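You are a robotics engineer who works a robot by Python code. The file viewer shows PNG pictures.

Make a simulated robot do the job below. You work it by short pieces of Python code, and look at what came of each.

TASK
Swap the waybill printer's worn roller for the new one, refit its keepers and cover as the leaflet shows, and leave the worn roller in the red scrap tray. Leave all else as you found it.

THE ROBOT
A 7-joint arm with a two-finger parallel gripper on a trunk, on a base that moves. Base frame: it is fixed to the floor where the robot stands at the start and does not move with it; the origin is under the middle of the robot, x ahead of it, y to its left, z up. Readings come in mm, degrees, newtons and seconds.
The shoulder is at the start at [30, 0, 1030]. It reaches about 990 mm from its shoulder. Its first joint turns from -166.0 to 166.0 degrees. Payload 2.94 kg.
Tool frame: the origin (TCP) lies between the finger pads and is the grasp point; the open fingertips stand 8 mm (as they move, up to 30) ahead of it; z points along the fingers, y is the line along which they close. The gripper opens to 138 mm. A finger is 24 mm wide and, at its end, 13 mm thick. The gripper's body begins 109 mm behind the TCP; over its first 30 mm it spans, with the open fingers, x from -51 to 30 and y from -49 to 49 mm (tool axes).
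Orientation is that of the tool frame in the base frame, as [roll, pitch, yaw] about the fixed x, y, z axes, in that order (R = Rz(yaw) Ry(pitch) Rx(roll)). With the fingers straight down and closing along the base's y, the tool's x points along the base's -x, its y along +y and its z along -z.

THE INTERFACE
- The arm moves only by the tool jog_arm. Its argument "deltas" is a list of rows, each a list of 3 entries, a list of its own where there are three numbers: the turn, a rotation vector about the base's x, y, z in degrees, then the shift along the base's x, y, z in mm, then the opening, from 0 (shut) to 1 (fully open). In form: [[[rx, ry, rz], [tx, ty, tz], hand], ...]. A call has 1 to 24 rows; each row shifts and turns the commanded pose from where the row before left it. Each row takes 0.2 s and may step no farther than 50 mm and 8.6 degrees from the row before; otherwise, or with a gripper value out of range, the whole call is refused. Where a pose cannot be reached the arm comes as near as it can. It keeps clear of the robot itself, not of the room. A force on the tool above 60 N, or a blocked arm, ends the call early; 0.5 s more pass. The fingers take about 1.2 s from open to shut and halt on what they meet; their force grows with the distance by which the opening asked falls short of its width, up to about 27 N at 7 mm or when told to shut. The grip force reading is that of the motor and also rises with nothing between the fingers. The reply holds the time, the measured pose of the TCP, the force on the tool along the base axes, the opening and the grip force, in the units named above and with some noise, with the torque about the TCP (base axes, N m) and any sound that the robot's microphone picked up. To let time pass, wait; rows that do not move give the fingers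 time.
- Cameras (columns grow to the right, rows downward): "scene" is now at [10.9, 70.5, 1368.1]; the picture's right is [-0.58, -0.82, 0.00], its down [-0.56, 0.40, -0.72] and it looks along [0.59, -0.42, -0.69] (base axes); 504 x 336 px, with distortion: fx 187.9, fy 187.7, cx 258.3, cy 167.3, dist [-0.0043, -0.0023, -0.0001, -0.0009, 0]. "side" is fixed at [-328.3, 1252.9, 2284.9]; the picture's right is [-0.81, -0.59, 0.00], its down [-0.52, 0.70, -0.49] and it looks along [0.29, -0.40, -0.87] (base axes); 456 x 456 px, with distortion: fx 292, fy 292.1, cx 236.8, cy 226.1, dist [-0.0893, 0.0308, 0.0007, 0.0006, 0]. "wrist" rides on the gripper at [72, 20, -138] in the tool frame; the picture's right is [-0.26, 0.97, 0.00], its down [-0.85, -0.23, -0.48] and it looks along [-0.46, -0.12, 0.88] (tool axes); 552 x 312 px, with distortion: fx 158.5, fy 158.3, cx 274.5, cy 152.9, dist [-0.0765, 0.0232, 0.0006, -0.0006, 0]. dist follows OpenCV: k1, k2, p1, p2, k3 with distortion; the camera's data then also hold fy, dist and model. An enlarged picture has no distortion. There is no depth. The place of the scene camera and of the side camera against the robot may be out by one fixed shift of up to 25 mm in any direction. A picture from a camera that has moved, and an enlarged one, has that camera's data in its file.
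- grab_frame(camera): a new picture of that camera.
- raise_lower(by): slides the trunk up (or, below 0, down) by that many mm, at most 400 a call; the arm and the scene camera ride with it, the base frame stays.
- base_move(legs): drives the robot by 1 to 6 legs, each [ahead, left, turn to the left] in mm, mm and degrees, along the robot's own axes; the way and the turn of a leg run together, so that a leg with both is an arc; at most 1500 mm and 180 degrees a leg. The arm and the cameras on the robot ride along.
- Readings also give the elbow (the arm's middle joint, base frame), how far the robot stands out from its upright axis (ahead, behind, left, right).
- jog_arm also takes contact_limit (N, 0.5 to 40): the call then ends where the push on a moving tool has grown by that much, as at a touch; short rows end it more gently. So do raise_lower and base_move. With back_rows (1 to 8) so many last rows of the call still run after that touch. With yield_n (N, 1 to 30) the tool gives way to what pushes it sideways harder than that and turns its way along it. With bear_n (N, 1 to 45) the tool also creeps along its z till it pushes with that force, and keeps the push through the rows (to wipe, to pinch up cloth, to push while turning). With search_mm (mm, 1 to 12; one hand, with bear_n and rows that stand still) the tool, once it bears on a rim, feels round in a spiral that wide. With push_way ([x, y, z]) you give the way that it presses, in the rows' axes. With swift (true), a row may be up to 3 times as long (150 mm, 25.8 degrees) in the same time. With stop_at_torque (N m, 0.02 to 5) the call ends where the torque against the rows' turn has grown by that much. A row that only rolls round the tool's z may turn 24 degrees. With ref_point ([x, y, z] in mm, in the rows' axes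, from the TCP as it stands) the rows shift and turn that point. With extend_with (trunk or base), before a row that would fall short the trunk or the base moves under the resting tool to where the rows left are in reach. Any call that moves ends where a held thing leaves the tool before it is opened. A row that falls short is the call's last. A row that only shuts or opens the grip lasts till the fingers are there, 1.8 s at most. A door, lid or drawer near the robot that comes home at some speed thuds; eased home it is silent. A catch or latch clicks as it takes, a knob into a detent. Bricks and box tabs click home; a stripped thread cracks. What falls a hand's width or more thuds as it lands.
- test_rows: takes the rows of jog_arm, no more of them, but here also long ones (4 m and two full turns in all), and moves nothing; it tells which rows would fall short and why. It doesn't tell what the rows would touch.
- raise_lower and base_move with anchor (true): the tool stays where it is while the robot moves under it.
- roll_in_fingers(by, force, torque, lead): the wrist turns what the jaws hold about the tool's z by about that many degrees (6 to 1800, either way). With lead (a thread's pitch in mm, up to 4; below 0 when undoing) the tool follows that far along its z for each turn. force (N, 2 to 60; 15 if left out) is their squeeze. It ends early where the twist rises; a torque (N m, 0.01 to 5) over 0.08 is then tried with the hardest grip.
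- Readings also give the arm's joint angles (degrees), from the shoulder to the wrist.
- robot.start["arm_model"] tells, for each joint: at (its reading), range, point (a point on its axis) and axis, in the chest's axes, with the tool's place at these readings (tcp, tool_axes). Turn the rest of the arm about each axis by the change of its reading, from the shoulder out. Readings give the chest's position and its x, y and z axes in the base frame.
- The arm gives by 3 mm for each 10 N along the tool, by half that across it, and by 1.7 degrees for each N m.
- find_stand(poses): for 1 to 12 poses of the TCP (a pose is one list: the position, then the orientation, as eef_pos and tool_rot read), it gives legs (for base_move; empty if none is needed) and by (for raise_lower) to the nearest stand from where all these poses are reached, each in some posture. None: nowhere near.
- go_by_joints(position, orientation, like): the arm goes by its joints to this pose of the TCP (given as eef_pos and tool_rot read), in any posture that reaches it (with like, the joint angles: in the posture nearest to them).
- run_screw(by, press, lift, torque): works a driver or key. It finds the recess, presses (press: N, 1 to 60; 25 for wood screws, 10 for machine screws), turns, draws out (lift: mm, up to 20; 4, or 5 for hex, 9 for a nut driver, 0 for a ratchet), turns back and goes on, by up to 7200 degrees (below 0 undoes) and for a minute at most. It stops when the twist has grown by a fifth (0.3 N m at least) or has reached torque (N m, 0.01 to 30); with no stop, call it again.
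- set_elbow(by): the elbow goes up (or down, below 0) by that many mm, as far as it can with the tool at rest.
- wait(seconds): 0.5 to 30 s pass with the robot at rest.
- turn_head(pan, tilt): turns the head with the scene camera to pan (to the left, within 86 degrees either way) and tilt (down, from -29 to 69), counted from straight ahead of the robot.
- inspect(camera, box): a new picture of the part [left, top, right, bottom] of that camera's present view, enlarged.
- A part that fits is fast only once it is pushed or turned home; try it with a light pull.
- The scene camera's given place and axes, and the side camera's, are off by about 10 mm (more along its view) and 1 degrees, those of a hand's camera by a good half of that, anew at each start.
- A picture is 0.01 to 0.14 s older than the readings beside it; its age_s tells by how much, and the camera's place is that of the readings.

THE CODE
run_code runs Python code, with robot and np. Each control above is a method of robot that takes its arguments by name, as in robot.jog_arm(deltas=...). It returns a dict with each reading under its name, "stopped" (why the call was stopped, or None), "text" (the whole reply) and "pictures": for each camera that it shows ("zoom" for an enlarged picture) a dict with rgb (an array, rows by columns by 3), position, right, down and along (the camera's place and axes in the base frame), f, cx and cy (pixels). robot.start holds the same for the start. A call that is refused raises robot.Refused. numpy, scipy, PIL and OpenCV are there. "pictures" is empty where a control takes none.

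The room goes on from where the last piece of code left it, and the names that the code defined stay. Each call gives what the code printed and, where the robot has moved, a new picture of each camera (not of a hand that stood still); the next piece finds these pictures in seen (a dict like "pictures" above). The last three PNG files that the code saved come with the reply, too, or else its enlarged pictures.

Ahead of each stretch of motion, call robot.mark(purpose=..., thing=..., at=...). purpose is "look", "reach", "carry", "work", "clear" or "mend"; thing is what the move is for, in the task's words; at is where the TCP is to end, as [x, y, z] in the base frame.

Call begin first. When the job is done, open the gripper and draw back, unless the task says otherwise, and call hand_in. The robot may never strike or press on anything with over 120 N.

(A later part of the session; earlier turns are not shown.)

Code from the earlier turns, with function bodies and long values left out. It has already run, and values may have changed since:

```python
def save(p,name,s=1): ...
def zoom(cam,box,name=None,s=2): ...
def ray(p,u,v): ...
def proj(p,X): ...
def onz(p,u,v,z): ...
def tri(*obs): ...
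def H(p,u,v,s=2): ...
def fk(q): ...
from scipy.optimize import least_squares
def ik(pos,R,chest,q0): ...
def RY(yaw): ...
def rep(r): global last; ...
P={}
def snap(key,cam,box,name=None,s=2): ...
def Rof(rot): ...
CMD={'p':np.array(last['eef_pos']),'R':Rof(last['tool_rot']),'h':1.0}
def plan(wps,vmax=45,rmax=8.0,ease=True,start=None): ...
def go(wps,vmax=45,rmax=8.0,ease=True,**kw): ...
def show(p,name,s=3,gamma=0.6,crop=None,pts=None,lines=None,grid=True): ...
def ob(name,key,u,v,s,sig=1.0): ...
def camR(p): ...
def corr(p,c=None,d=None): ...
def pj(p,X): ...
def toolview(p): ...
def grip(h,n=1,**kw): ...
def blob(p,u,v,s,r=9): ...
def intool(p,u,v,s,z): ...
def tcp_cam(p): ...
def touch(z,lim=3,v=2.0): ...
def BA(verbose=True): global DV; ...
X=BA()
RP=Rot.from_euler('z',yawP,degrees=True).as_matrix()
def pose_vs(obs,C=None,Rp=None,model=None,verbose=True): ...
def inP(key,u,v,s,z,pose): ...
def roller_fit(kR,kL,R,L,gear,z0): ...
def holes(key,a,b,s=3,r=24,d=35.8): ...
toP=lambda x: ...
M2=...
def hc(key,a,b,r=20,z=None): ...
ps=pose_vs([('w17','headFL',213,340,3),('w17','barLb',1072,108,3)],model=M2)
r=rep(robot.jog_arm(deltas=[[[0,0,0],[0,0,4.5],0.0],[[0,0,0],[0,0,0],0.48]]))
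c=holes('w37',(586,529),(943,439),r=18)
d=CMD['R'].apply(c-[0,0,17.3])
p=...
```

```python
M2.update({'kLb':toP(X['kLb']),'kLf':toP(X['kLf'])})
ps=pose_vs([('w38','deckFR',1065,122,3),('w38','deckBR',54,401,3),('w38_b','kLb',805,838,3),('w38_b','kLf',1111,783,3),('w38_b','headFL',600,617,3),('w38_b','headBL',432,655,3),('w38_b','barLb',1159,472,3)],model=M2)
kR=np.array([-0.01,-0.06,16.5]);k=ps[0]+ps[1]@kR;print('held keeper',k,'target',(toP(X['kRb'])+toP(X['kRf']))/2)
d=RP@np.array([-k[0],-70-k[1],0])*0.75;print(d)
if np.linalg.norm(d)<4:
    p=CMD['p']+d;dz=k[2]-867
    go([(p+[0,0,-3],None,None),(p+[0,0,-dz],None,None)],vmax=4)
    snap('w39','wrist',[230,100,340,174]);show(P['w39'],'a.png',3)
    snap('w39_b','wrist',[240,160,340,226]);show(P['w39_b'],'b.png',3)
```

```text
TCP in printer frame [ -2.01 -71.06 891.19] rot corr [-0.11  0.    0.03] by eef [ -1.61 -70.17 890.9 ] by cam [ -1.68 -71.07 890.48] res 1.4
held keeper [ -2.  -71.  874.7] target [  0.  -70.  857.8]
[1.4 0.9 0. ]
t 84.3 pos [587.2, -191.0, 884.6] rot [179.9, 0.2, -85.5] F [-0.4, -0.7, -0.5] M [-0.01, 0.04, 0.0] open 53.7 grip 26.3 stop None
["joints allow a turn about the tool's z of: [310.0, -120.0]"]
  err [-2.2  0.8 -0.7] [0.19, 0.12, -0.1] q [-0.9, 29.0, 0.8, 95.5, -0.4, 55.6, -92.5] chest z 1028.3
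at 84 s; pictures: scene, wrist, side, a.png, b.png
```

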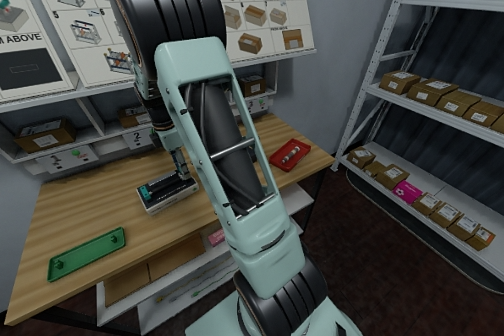

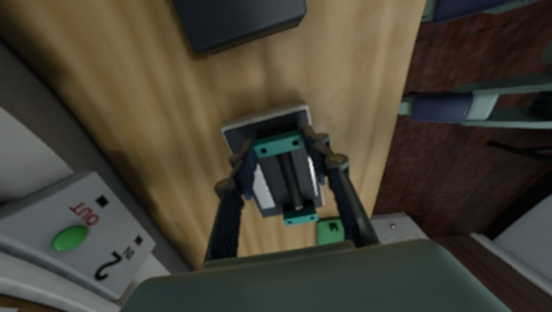

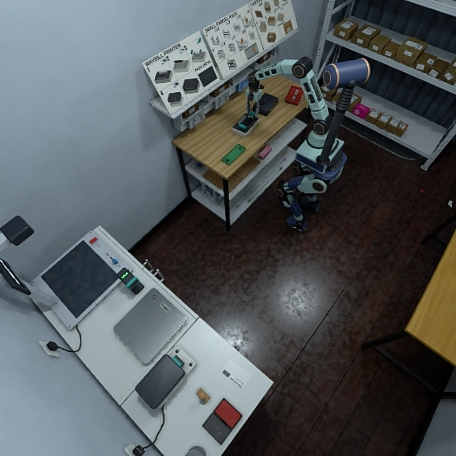

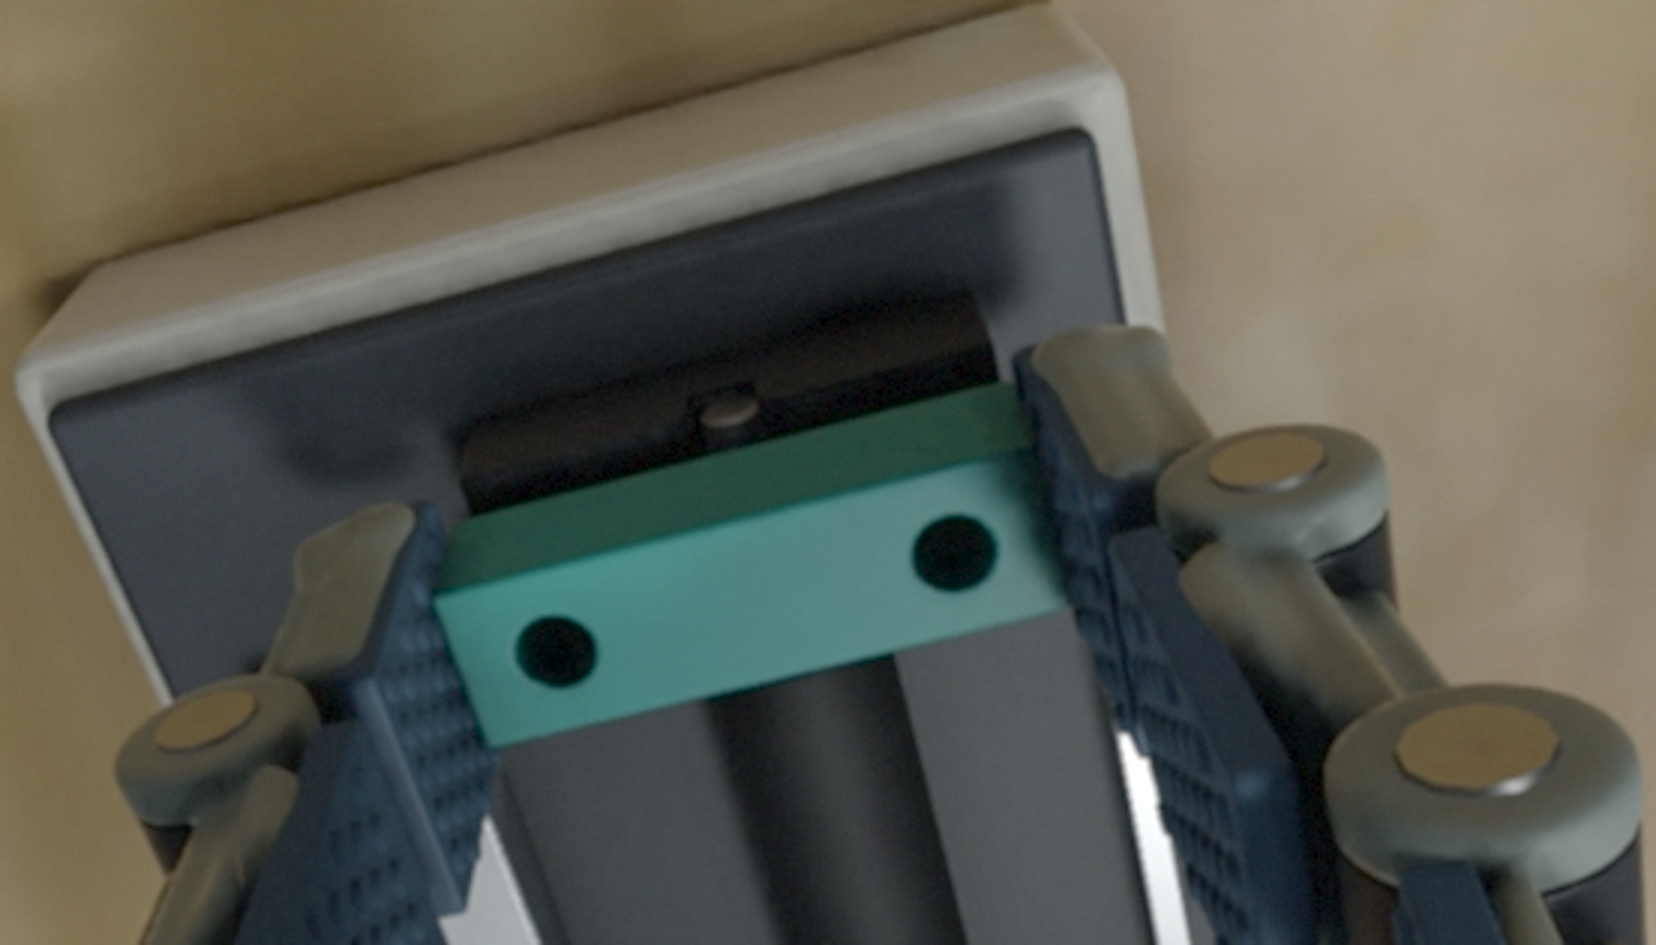

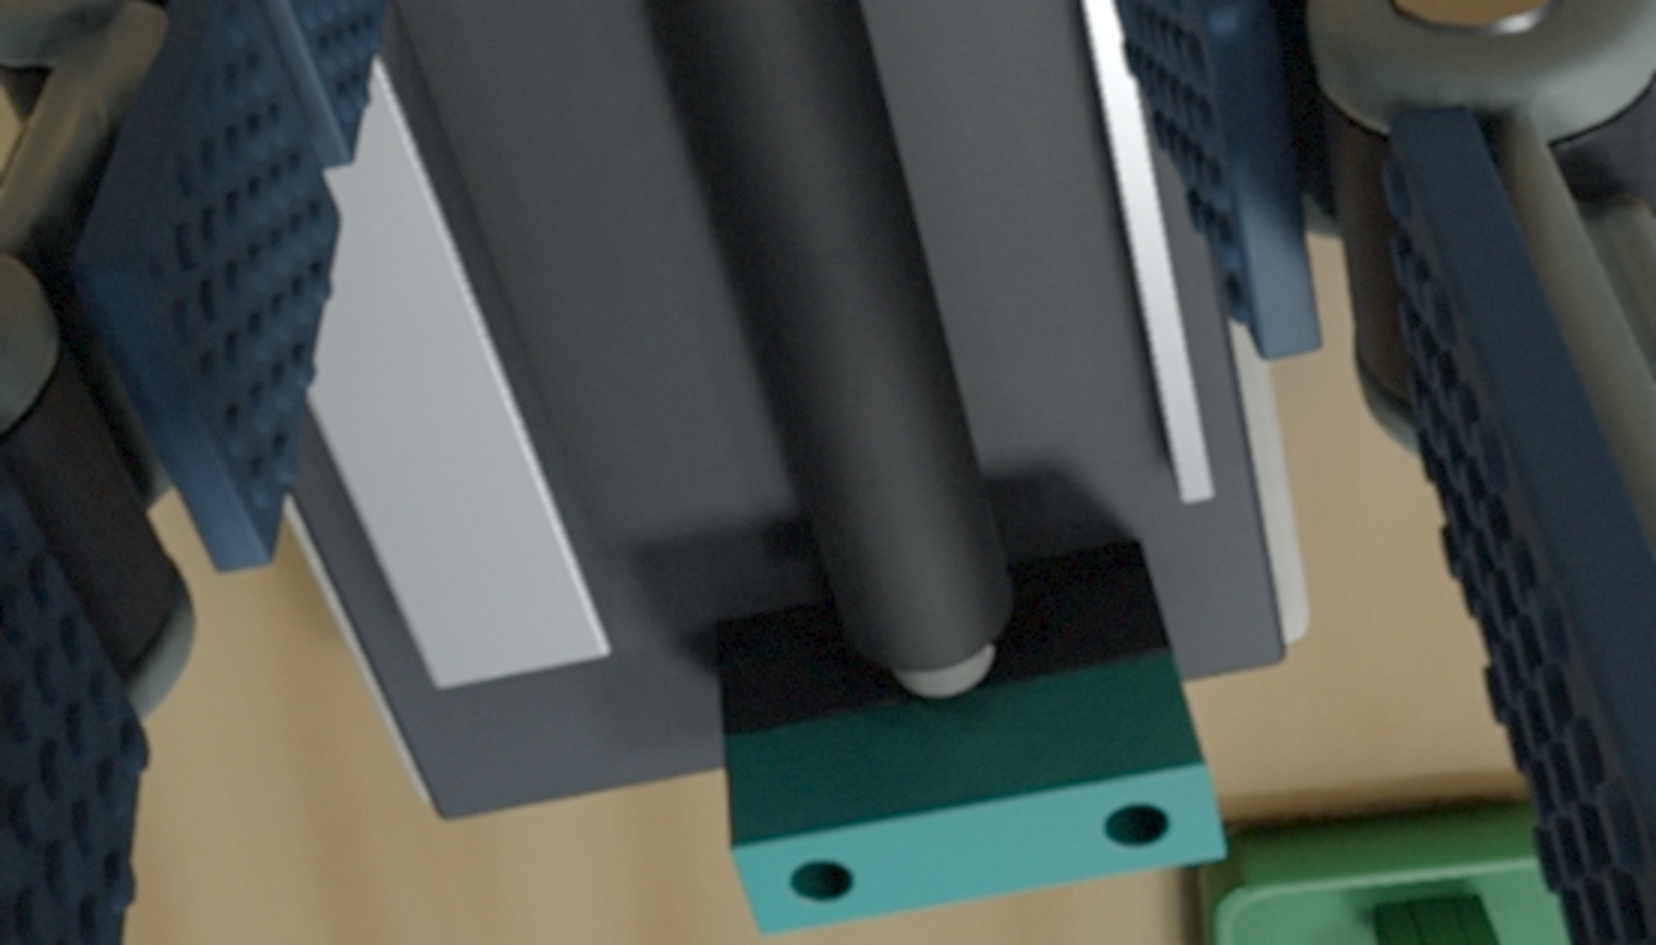

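```python
ps=pose_vs([('w39','deckFR',1092,123,3),('w39','deckBR',46,411,3),('w39_b','kLb',822,880,3),('w39_b','kLf',1136,824,3),('w39_b','headFL',610,652,3),('w39_b','headBL',439,690,3),('w39_b','barLb',1184,504,3)],model=M2)
k=ps[0]+ps[1]@kR;print('held keeper',k)
d=RP@np.array([-k[0],-70-k[1],0])*0.8;print(d)
if np.linalg.norm(d)<1.8:
    robot.mark(purpose='work',thing='right keeper',at=[586.7,-191.2,874])
    p=CMD['p']+d;dz=k[2]-857.8
    r=go([(p+[0,0,-1.5],None,None),(p+[0,0,-dz-6],None,None)],vmax=1.3,ease=False,contact_limit=16)
    if r['stopped']: CMD['p']=np.array([p[0],p[1],r['eef_pos'][2]])
    snap('w40','wrist',[230,100,340,174]);show(P['w40'],'a.png',3);holes('w40',(557,652),(955,553),r=20)
    snap('w40_b','wrist',[240,165,340,231]);show(P['w40_b'],'b.png',3)
```

```text
TCP in printer frame [ -0.42 -70.   884.36] rot corr [-0.08  0.03  0.04] by eef [  0.52 -69.94 884.6 ] by cam [  0.23 -70.65 883.5 ] res 1.5
held keeper [ -0.4 -70.  867.9]
[ 0.3 -0.   0. ]
t 87.1 pos [587.1, -190.7, 876.2] rot [179.9, 0.1, -85.5] F [-2.8, -2.0, 10.8] M [-0.08, 0.16, 0.06] open 53.7 grip 26.7 stop None
["joints allow a turn about the tool's z of: [310.0, -120.0]", 'heard: snap']
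  err [-2.7  1.1  7. ] [0.09, 0.11, -0.1] q [-1.0, 30.0, 0.9, 95.7, -0.6, 54.4, -92.3] chest z 1027.8
w40 px [185.2  216.93] [317.85 184.21] tool centre [-0.03 -0.05 16.47] angle 0.22
at 87 s; pictures: scene, wrist, side, a.png, b.png
```

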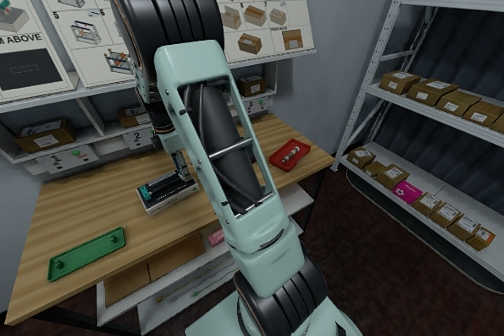

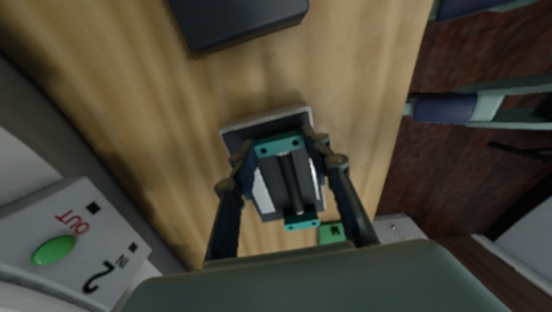

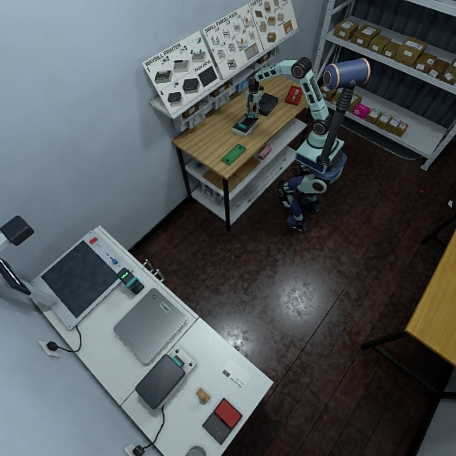

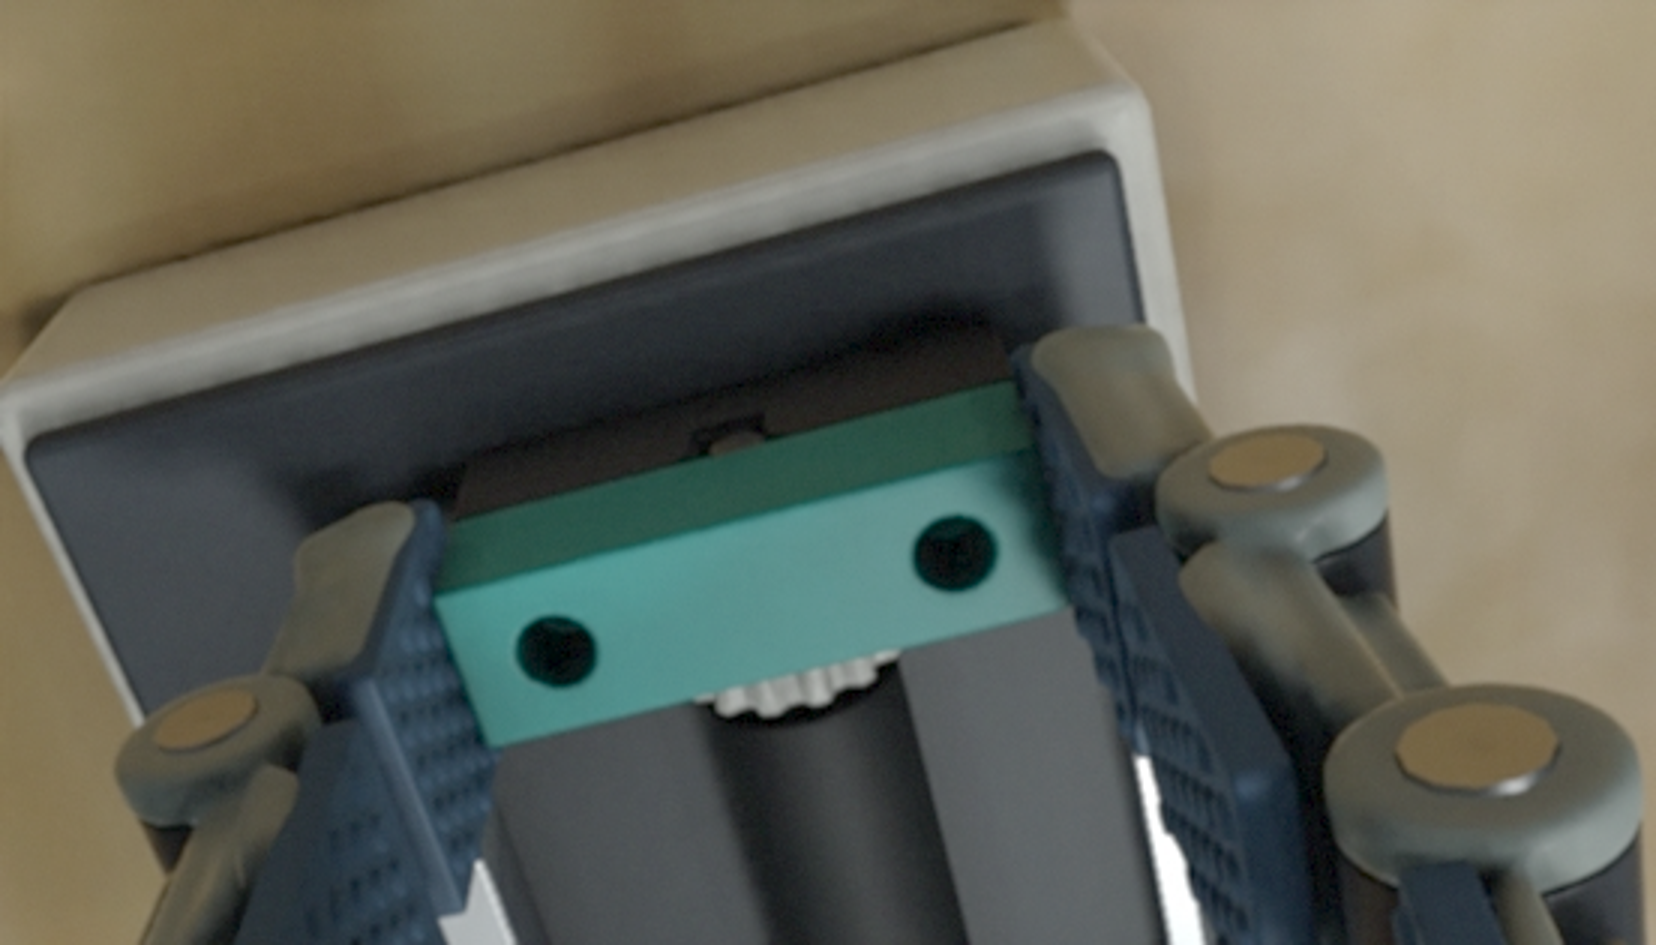

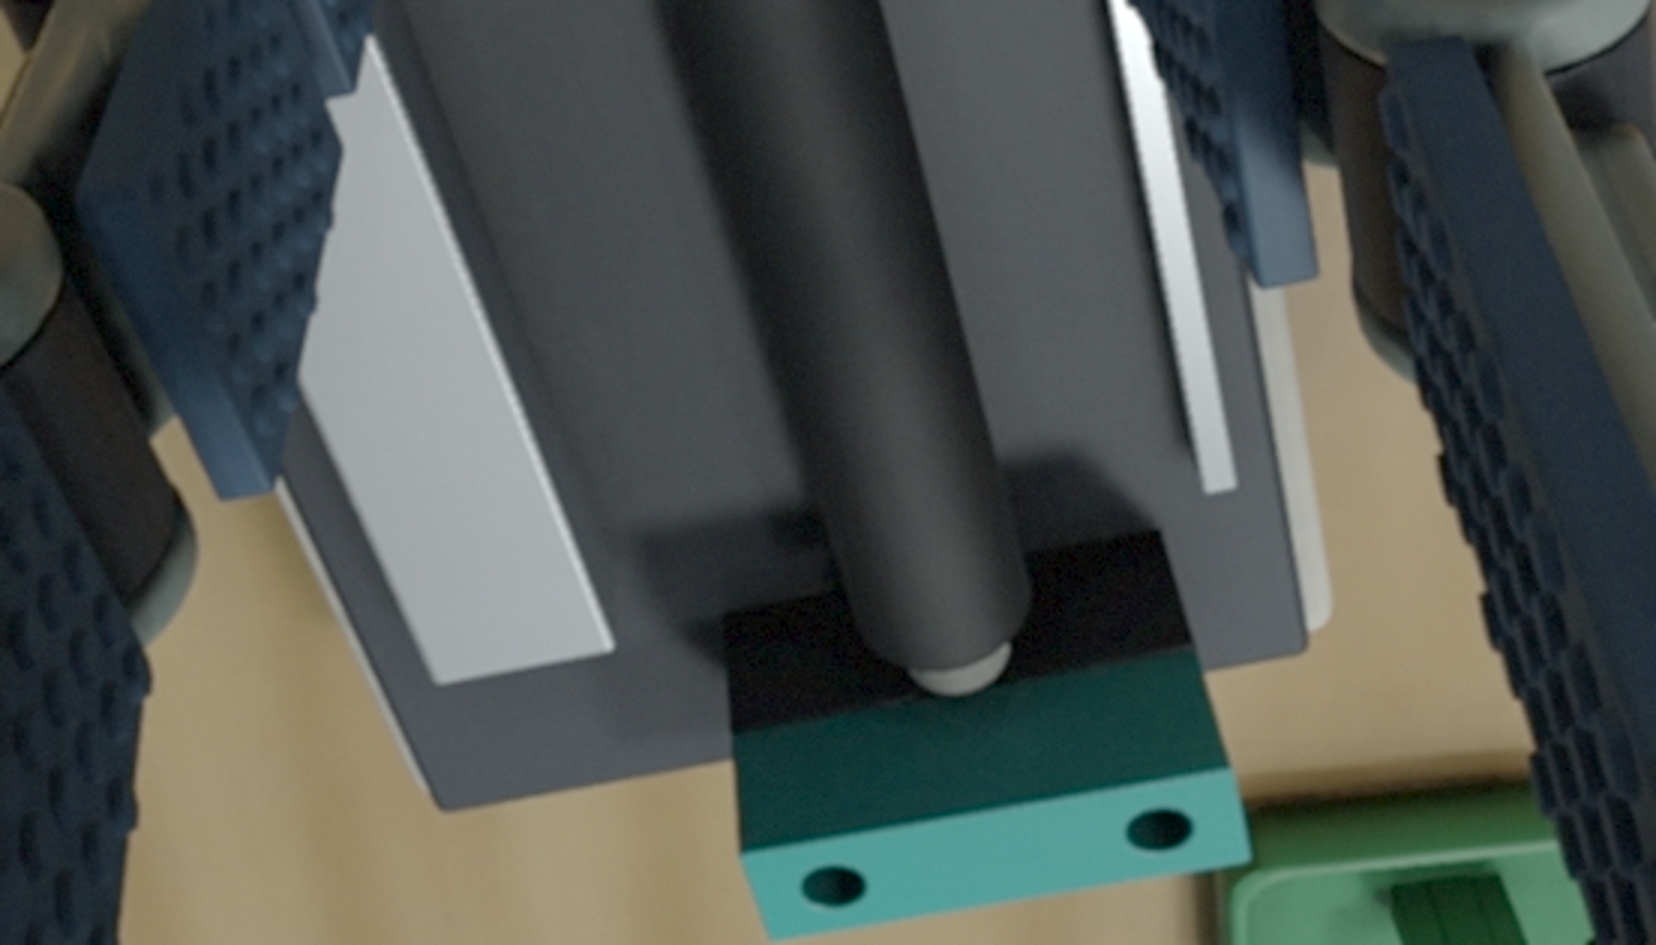

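```python
ps=pose_vs([('w40','deckFR',1114,145,3),('w40','deckBR',22,443,3),('w40_b','kLb',834,886,3),('w40_b','kLf',1159,829,3),('w40_b','headFL',615,647,3),('w40_b','headBL',438,686,3),('w40_b','barLb',1206,495,3)],model=M2)
k=ps[0]+ps[1]@kR;print('keeper now',k)
if abs(k[2]-857.8)<1.0:
    robot.mark(purpose='clear',thing='right keeper',at=[587,-191,905])
    r=rep(robot.jog_arm(deltas=[[[0,0,0],[0,0,4],0.0],[[0,0,0],[0,0,0],0.48]]));CMD['p']=CMD['p']+[0,0,4];CMD['h']=0.48
    print(r['text'].split('\n')[-1])
    p=CMD['p'].copy()
    robot.mark(purpose='reach',thing='printer cover',at=[604.6,-398.5,859.5])
    go([((p[0],p[1],898),None,None),((592,-220,912),None,0.45),((605,-380,908),None,0.28),((606.5,-399.7,885),274.5,0.26)],vmax=32)
    snap('w41','wrist',[190,30,370,220]);show(P['w41'],'a.png',2.5)
    snap('s41','side',[212,82,288,158]);show(P['s41'],'b.png',2)
    snap('c41','scene',[118,155,211,217]);show(P['c41'],'c.png',3)
```

```text
TCP in printer frame [  0.04 -69.69 874.47] rot corr [-0.13  0.04  0.01] by eef [  0.44 -69.64 876.2 ] by cam [ -1.15 -69.02 873.56] res 1.7
keeper now [  0.1 -69.7 858. ]
t 87.9 pos [589.2, -189.5, 872.3] rot [-179.9, 0.0, -85.4] F [0.0, 0.0, 0.1] M [0.0, -0.01, 0.01] open 66.3 grip 0.0 stop None
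head pan, tilt: [-35.4, 43.6]
t 90.3 pos [601.8, -398.6, 882.2] rot [179.9, -0.1, -85.2] F [0.4, -0.3, 0.4] M [0.05, 0.01, -0.01] open 35.7 grip 0.1 stop None
["joints allow a turn about the tool's z of: [320.0, -90.0]"]
  err [-4.7  1.1 -2.8] [-0.11, 0.09, 0.3] q [18.4, 36.3, -2.5, 83.1, 1.7, 60.7, -115.9] chest z 1027.5
at 90 s; pictures: scene, wrist, side, a.png, b.png, c.png
```

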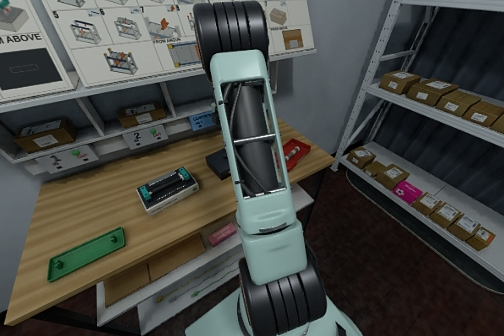

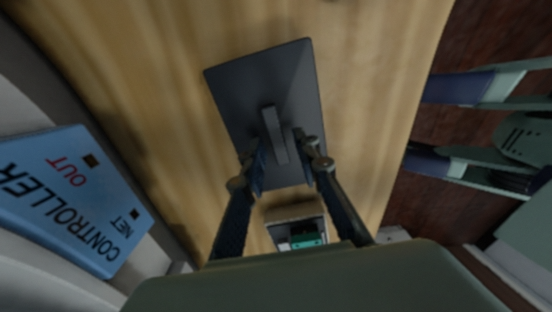

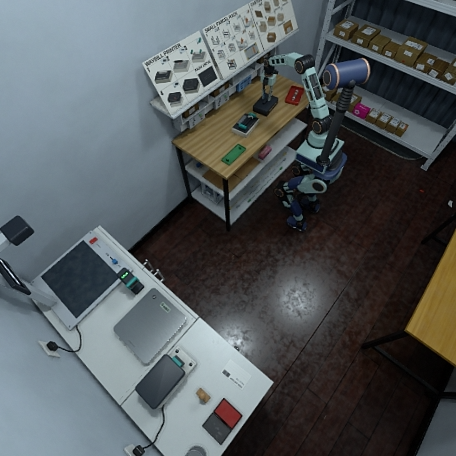

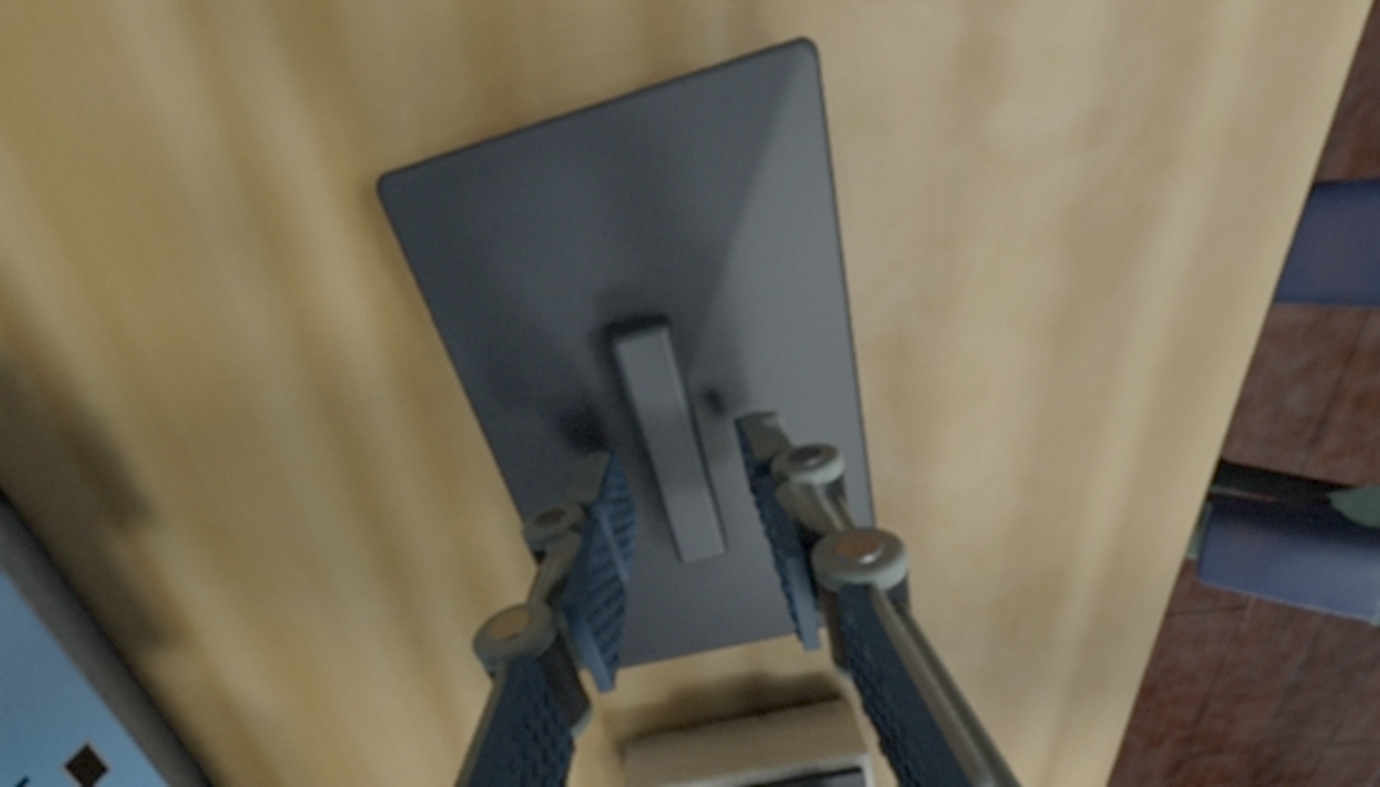

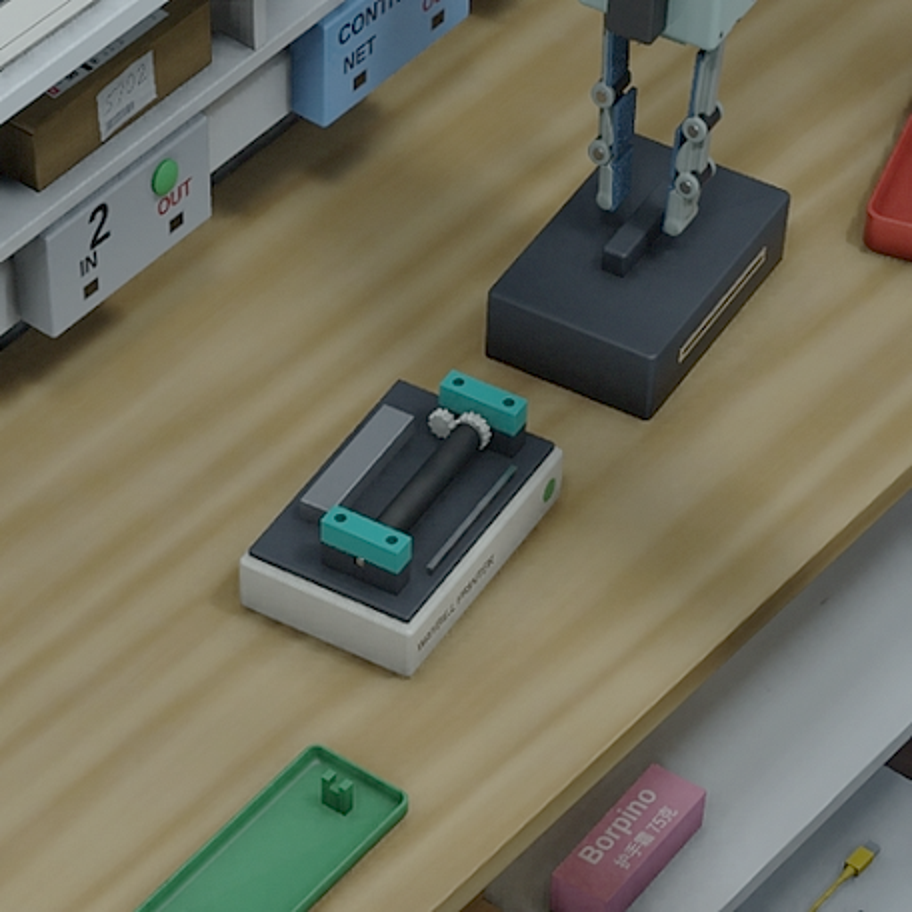

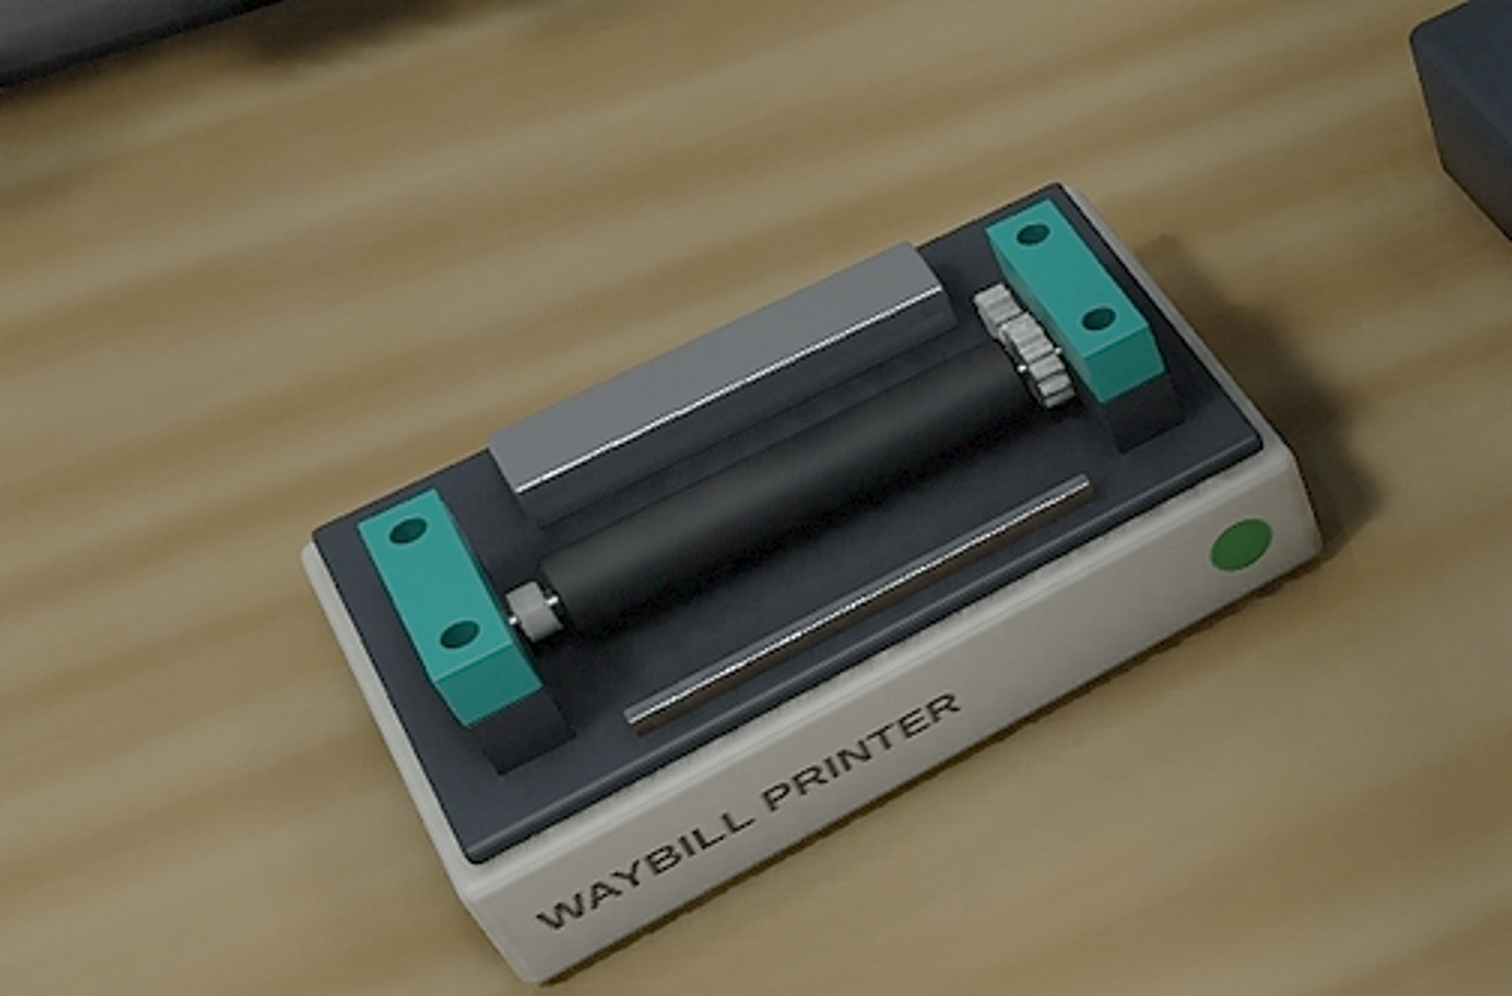

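```python
from scipy.ndimage import map_coordinates,gaussian_filter
def cover_fit(key,z0,x0=(0,0,0),W=121.0,Lh=187.0,draw=None):
    p=P[key];q=corr(toolview(p));im=np.asarray(p['rgb']).astype(float)
    ch=gaussian_filter(im[...,0]-0.6*im[...,2],0.7)   # wood is red-heavy, the cover is not
    def model(x):
        c,s=np.cos(np.radians(x[2])),np.sin(np.radians(x[2]));R=np.array([[c,-s],[s,c]])
        a=[(Lh/2,t,1,0) for t in np.linspace(-52,52,22)]+[(t,-W/2,0,-1) for t in np.linspace(-10,85,18)]+[(t,W/2,0,1) for t in np.linspace(-10,85,18)]+[(-Lh/2,t,-1,0) for t in np.linspace(-22,5,10)]
        a=np.array(a);pt=a[:,:2]@R.T+x[:2];n=a[:,2:]@R.T
        return np.c_[pt,np.full(len(a),x[3])],np.c_[n,np.zeros(len(a))]
    x=np.array([*x0,z0],float)
    for it,rng in enumerate((9,4,3)):
        pt,n=model(x);u=pj(q,pt);u2=pj(q,pt+n);tg=pj(q,pt+np.c_[-n[:,1],n[:,0],n[:,2]])-u
        nn=np.c_[tg[:,1],-tg[:,0]];nn/=np.linalg.norm(nn,axis=1)[:,None];nn*=np.sign(((u2-u)*nn).sum(1))[:,None]
        ts=np.arange(-rng,rng+.01,.1);E=[]
        for a,b in zip(u,nn):
            g=np.gradient(map_coordinates(ch,[a[1]+ts*b[1],a[0]+ts*b[0]],order=3));E.append(a+ts[np.argmax(g)]*b)
        E=np.array(E)
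        s=least_squares(lambda y:((pj(q,model(y)[0])-E)*nn).sum(1),x,loss='soft_l1',f_scale=.4);x=s.x
    with np.printoptions(precision=2): print(key,'cover x,y,ang,z in tool',x,'rms',np.median(np.abs(s.fun)).round(2))
    if draw: show(p,draw,2.5,pts=E)
    return x
for k in ('w4','w5','w6','w8','w9'): cover_fit(k,34)
c41=cover_fit('w41',57,(0,-2,0),draw='a.png')
```

```text
w4 cover x,y,ang,z in tool [ 1.71 -0.52  0.11 31.24] rms 0.18
w5 cover x,y,ang,z in tool [ 1.38  0.07  0.07 31.19] rms 0.2
w6 cover x,y,ang,z in tool [ 1.38  0.06  0.07 31.17] rms 0.19
w8 cover x,y,ang,z in tool [ 1.38  0.05  0.06 31.1 ] rms 0.12
w9 cover x,y,ang,z in tool [ 1.44  0.02  0.05 31.31] rms 0.1
w41 cover x,y,ang,z in tool [ 2.27 -2.39  0.22 53.91] rms 0.12
at 90 s; pictures: a.png
```

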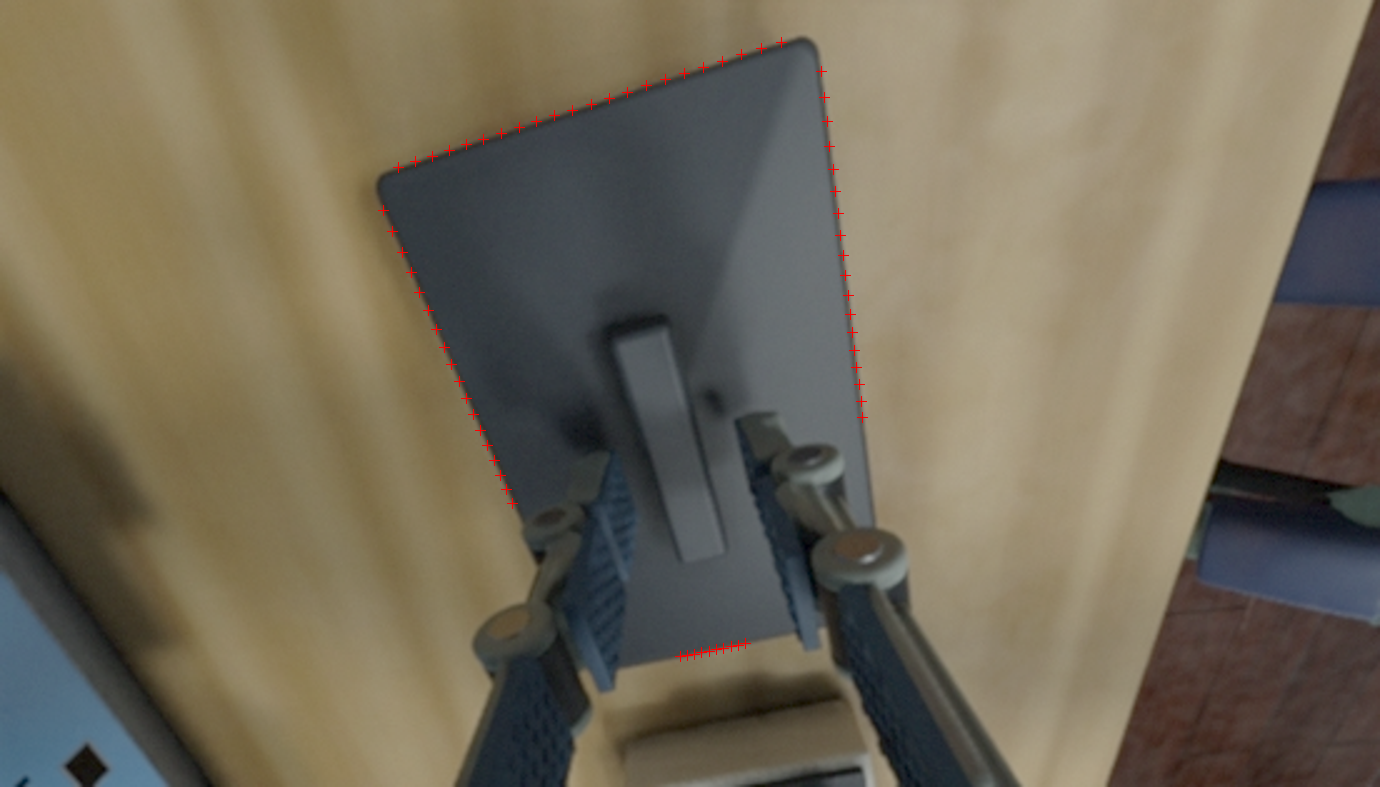

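```python
d=CMD['R'].apply([1.1,-2.1,22.0]);print(d)
go([(CMD['p']+d,None,0.24)],vmax=12)
if abs(last['wrist_force'][2])<3:
    grip(0.0)
    snap('w42','wrist',[190,30,370,220]);c42=cover_fit('w42',31.5,(1,0,0))
    robot.mark(purpose='carry',thing='printer cover',at=[595.5,-121,901])
    p=CMD['p'].copy()
    go([((p[0],p[1]+2,905),None,None),((606,-360,962),None,None),((599,-160,975),None,None),((598,-122.5,962),274.55,None),((598,-122.5,930),None,None)],vmax=32)
    snap('w43','wrist',[190,30,370,220]);c43=cover_fit('w43',31.5,(1,0,0));show(P['w43'],'a.png',2.5)
    snap('s43','side',[212,82,288,158]);show(P['s43'],'b.png',2)
    snap('c43','scene',[118,155,211,217]);show(P['c43'],'c.png',3)
```

```text
[  2.2  -0.9 -22. ]
t 91.4 pos [606.2, -400.0, 863.2] rot [180.0, 0.3, -85.2] F [0.1, 0.3, 0.5] M [0.01, 0.01, -0.01] open 33.8 grip 0.1 stop None
["joints allow a turn about the tool's z of: [320.0, -90.0]"]
  err [-2.5  0.6  0.2] [0.3, 0.02, 0.3] q [18.8, 38.3, -2.2, 83.3, 1.9, 58.5, -116.2] chest z 1027.6
t 92.2 pos [606.2, -400.0, 863.2] rot [180.0, 0.3, -85.2] F [0.8, -1.0, -0.6] M [-0.01, -0.01, 0.01] open 17.8 grip 27.2 stop None
w42 cover x,y,ang,z in tool [ 0.23 -0.12  0.18 33.51] rms 0.12
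t 95.4 pos [593.6, -122.4, 930.6] rot [180.0, 0.3, -85.2] F [0.3, 0.3, -1.5] M [0.0, 0.01, 0.01] open 17.8 grip 26.5 stop None
["joints allow a turn about the tool's z of: [300.0, -130.0]"]
  err [-4.4  0.1  0.6] [0.3, 0.02, 0.25] q [-7.0, 27.8, 2.8, 89.1, -1.2, 63.0, -84.7] chest z 1027.8
w43 cover x,y,ang,z in tool [ 0.2  -0.14  0.19 33.6 ] rms 0.2
at 95 s; pictures: scene, wrist, side, a.png, b.png, c.png
```

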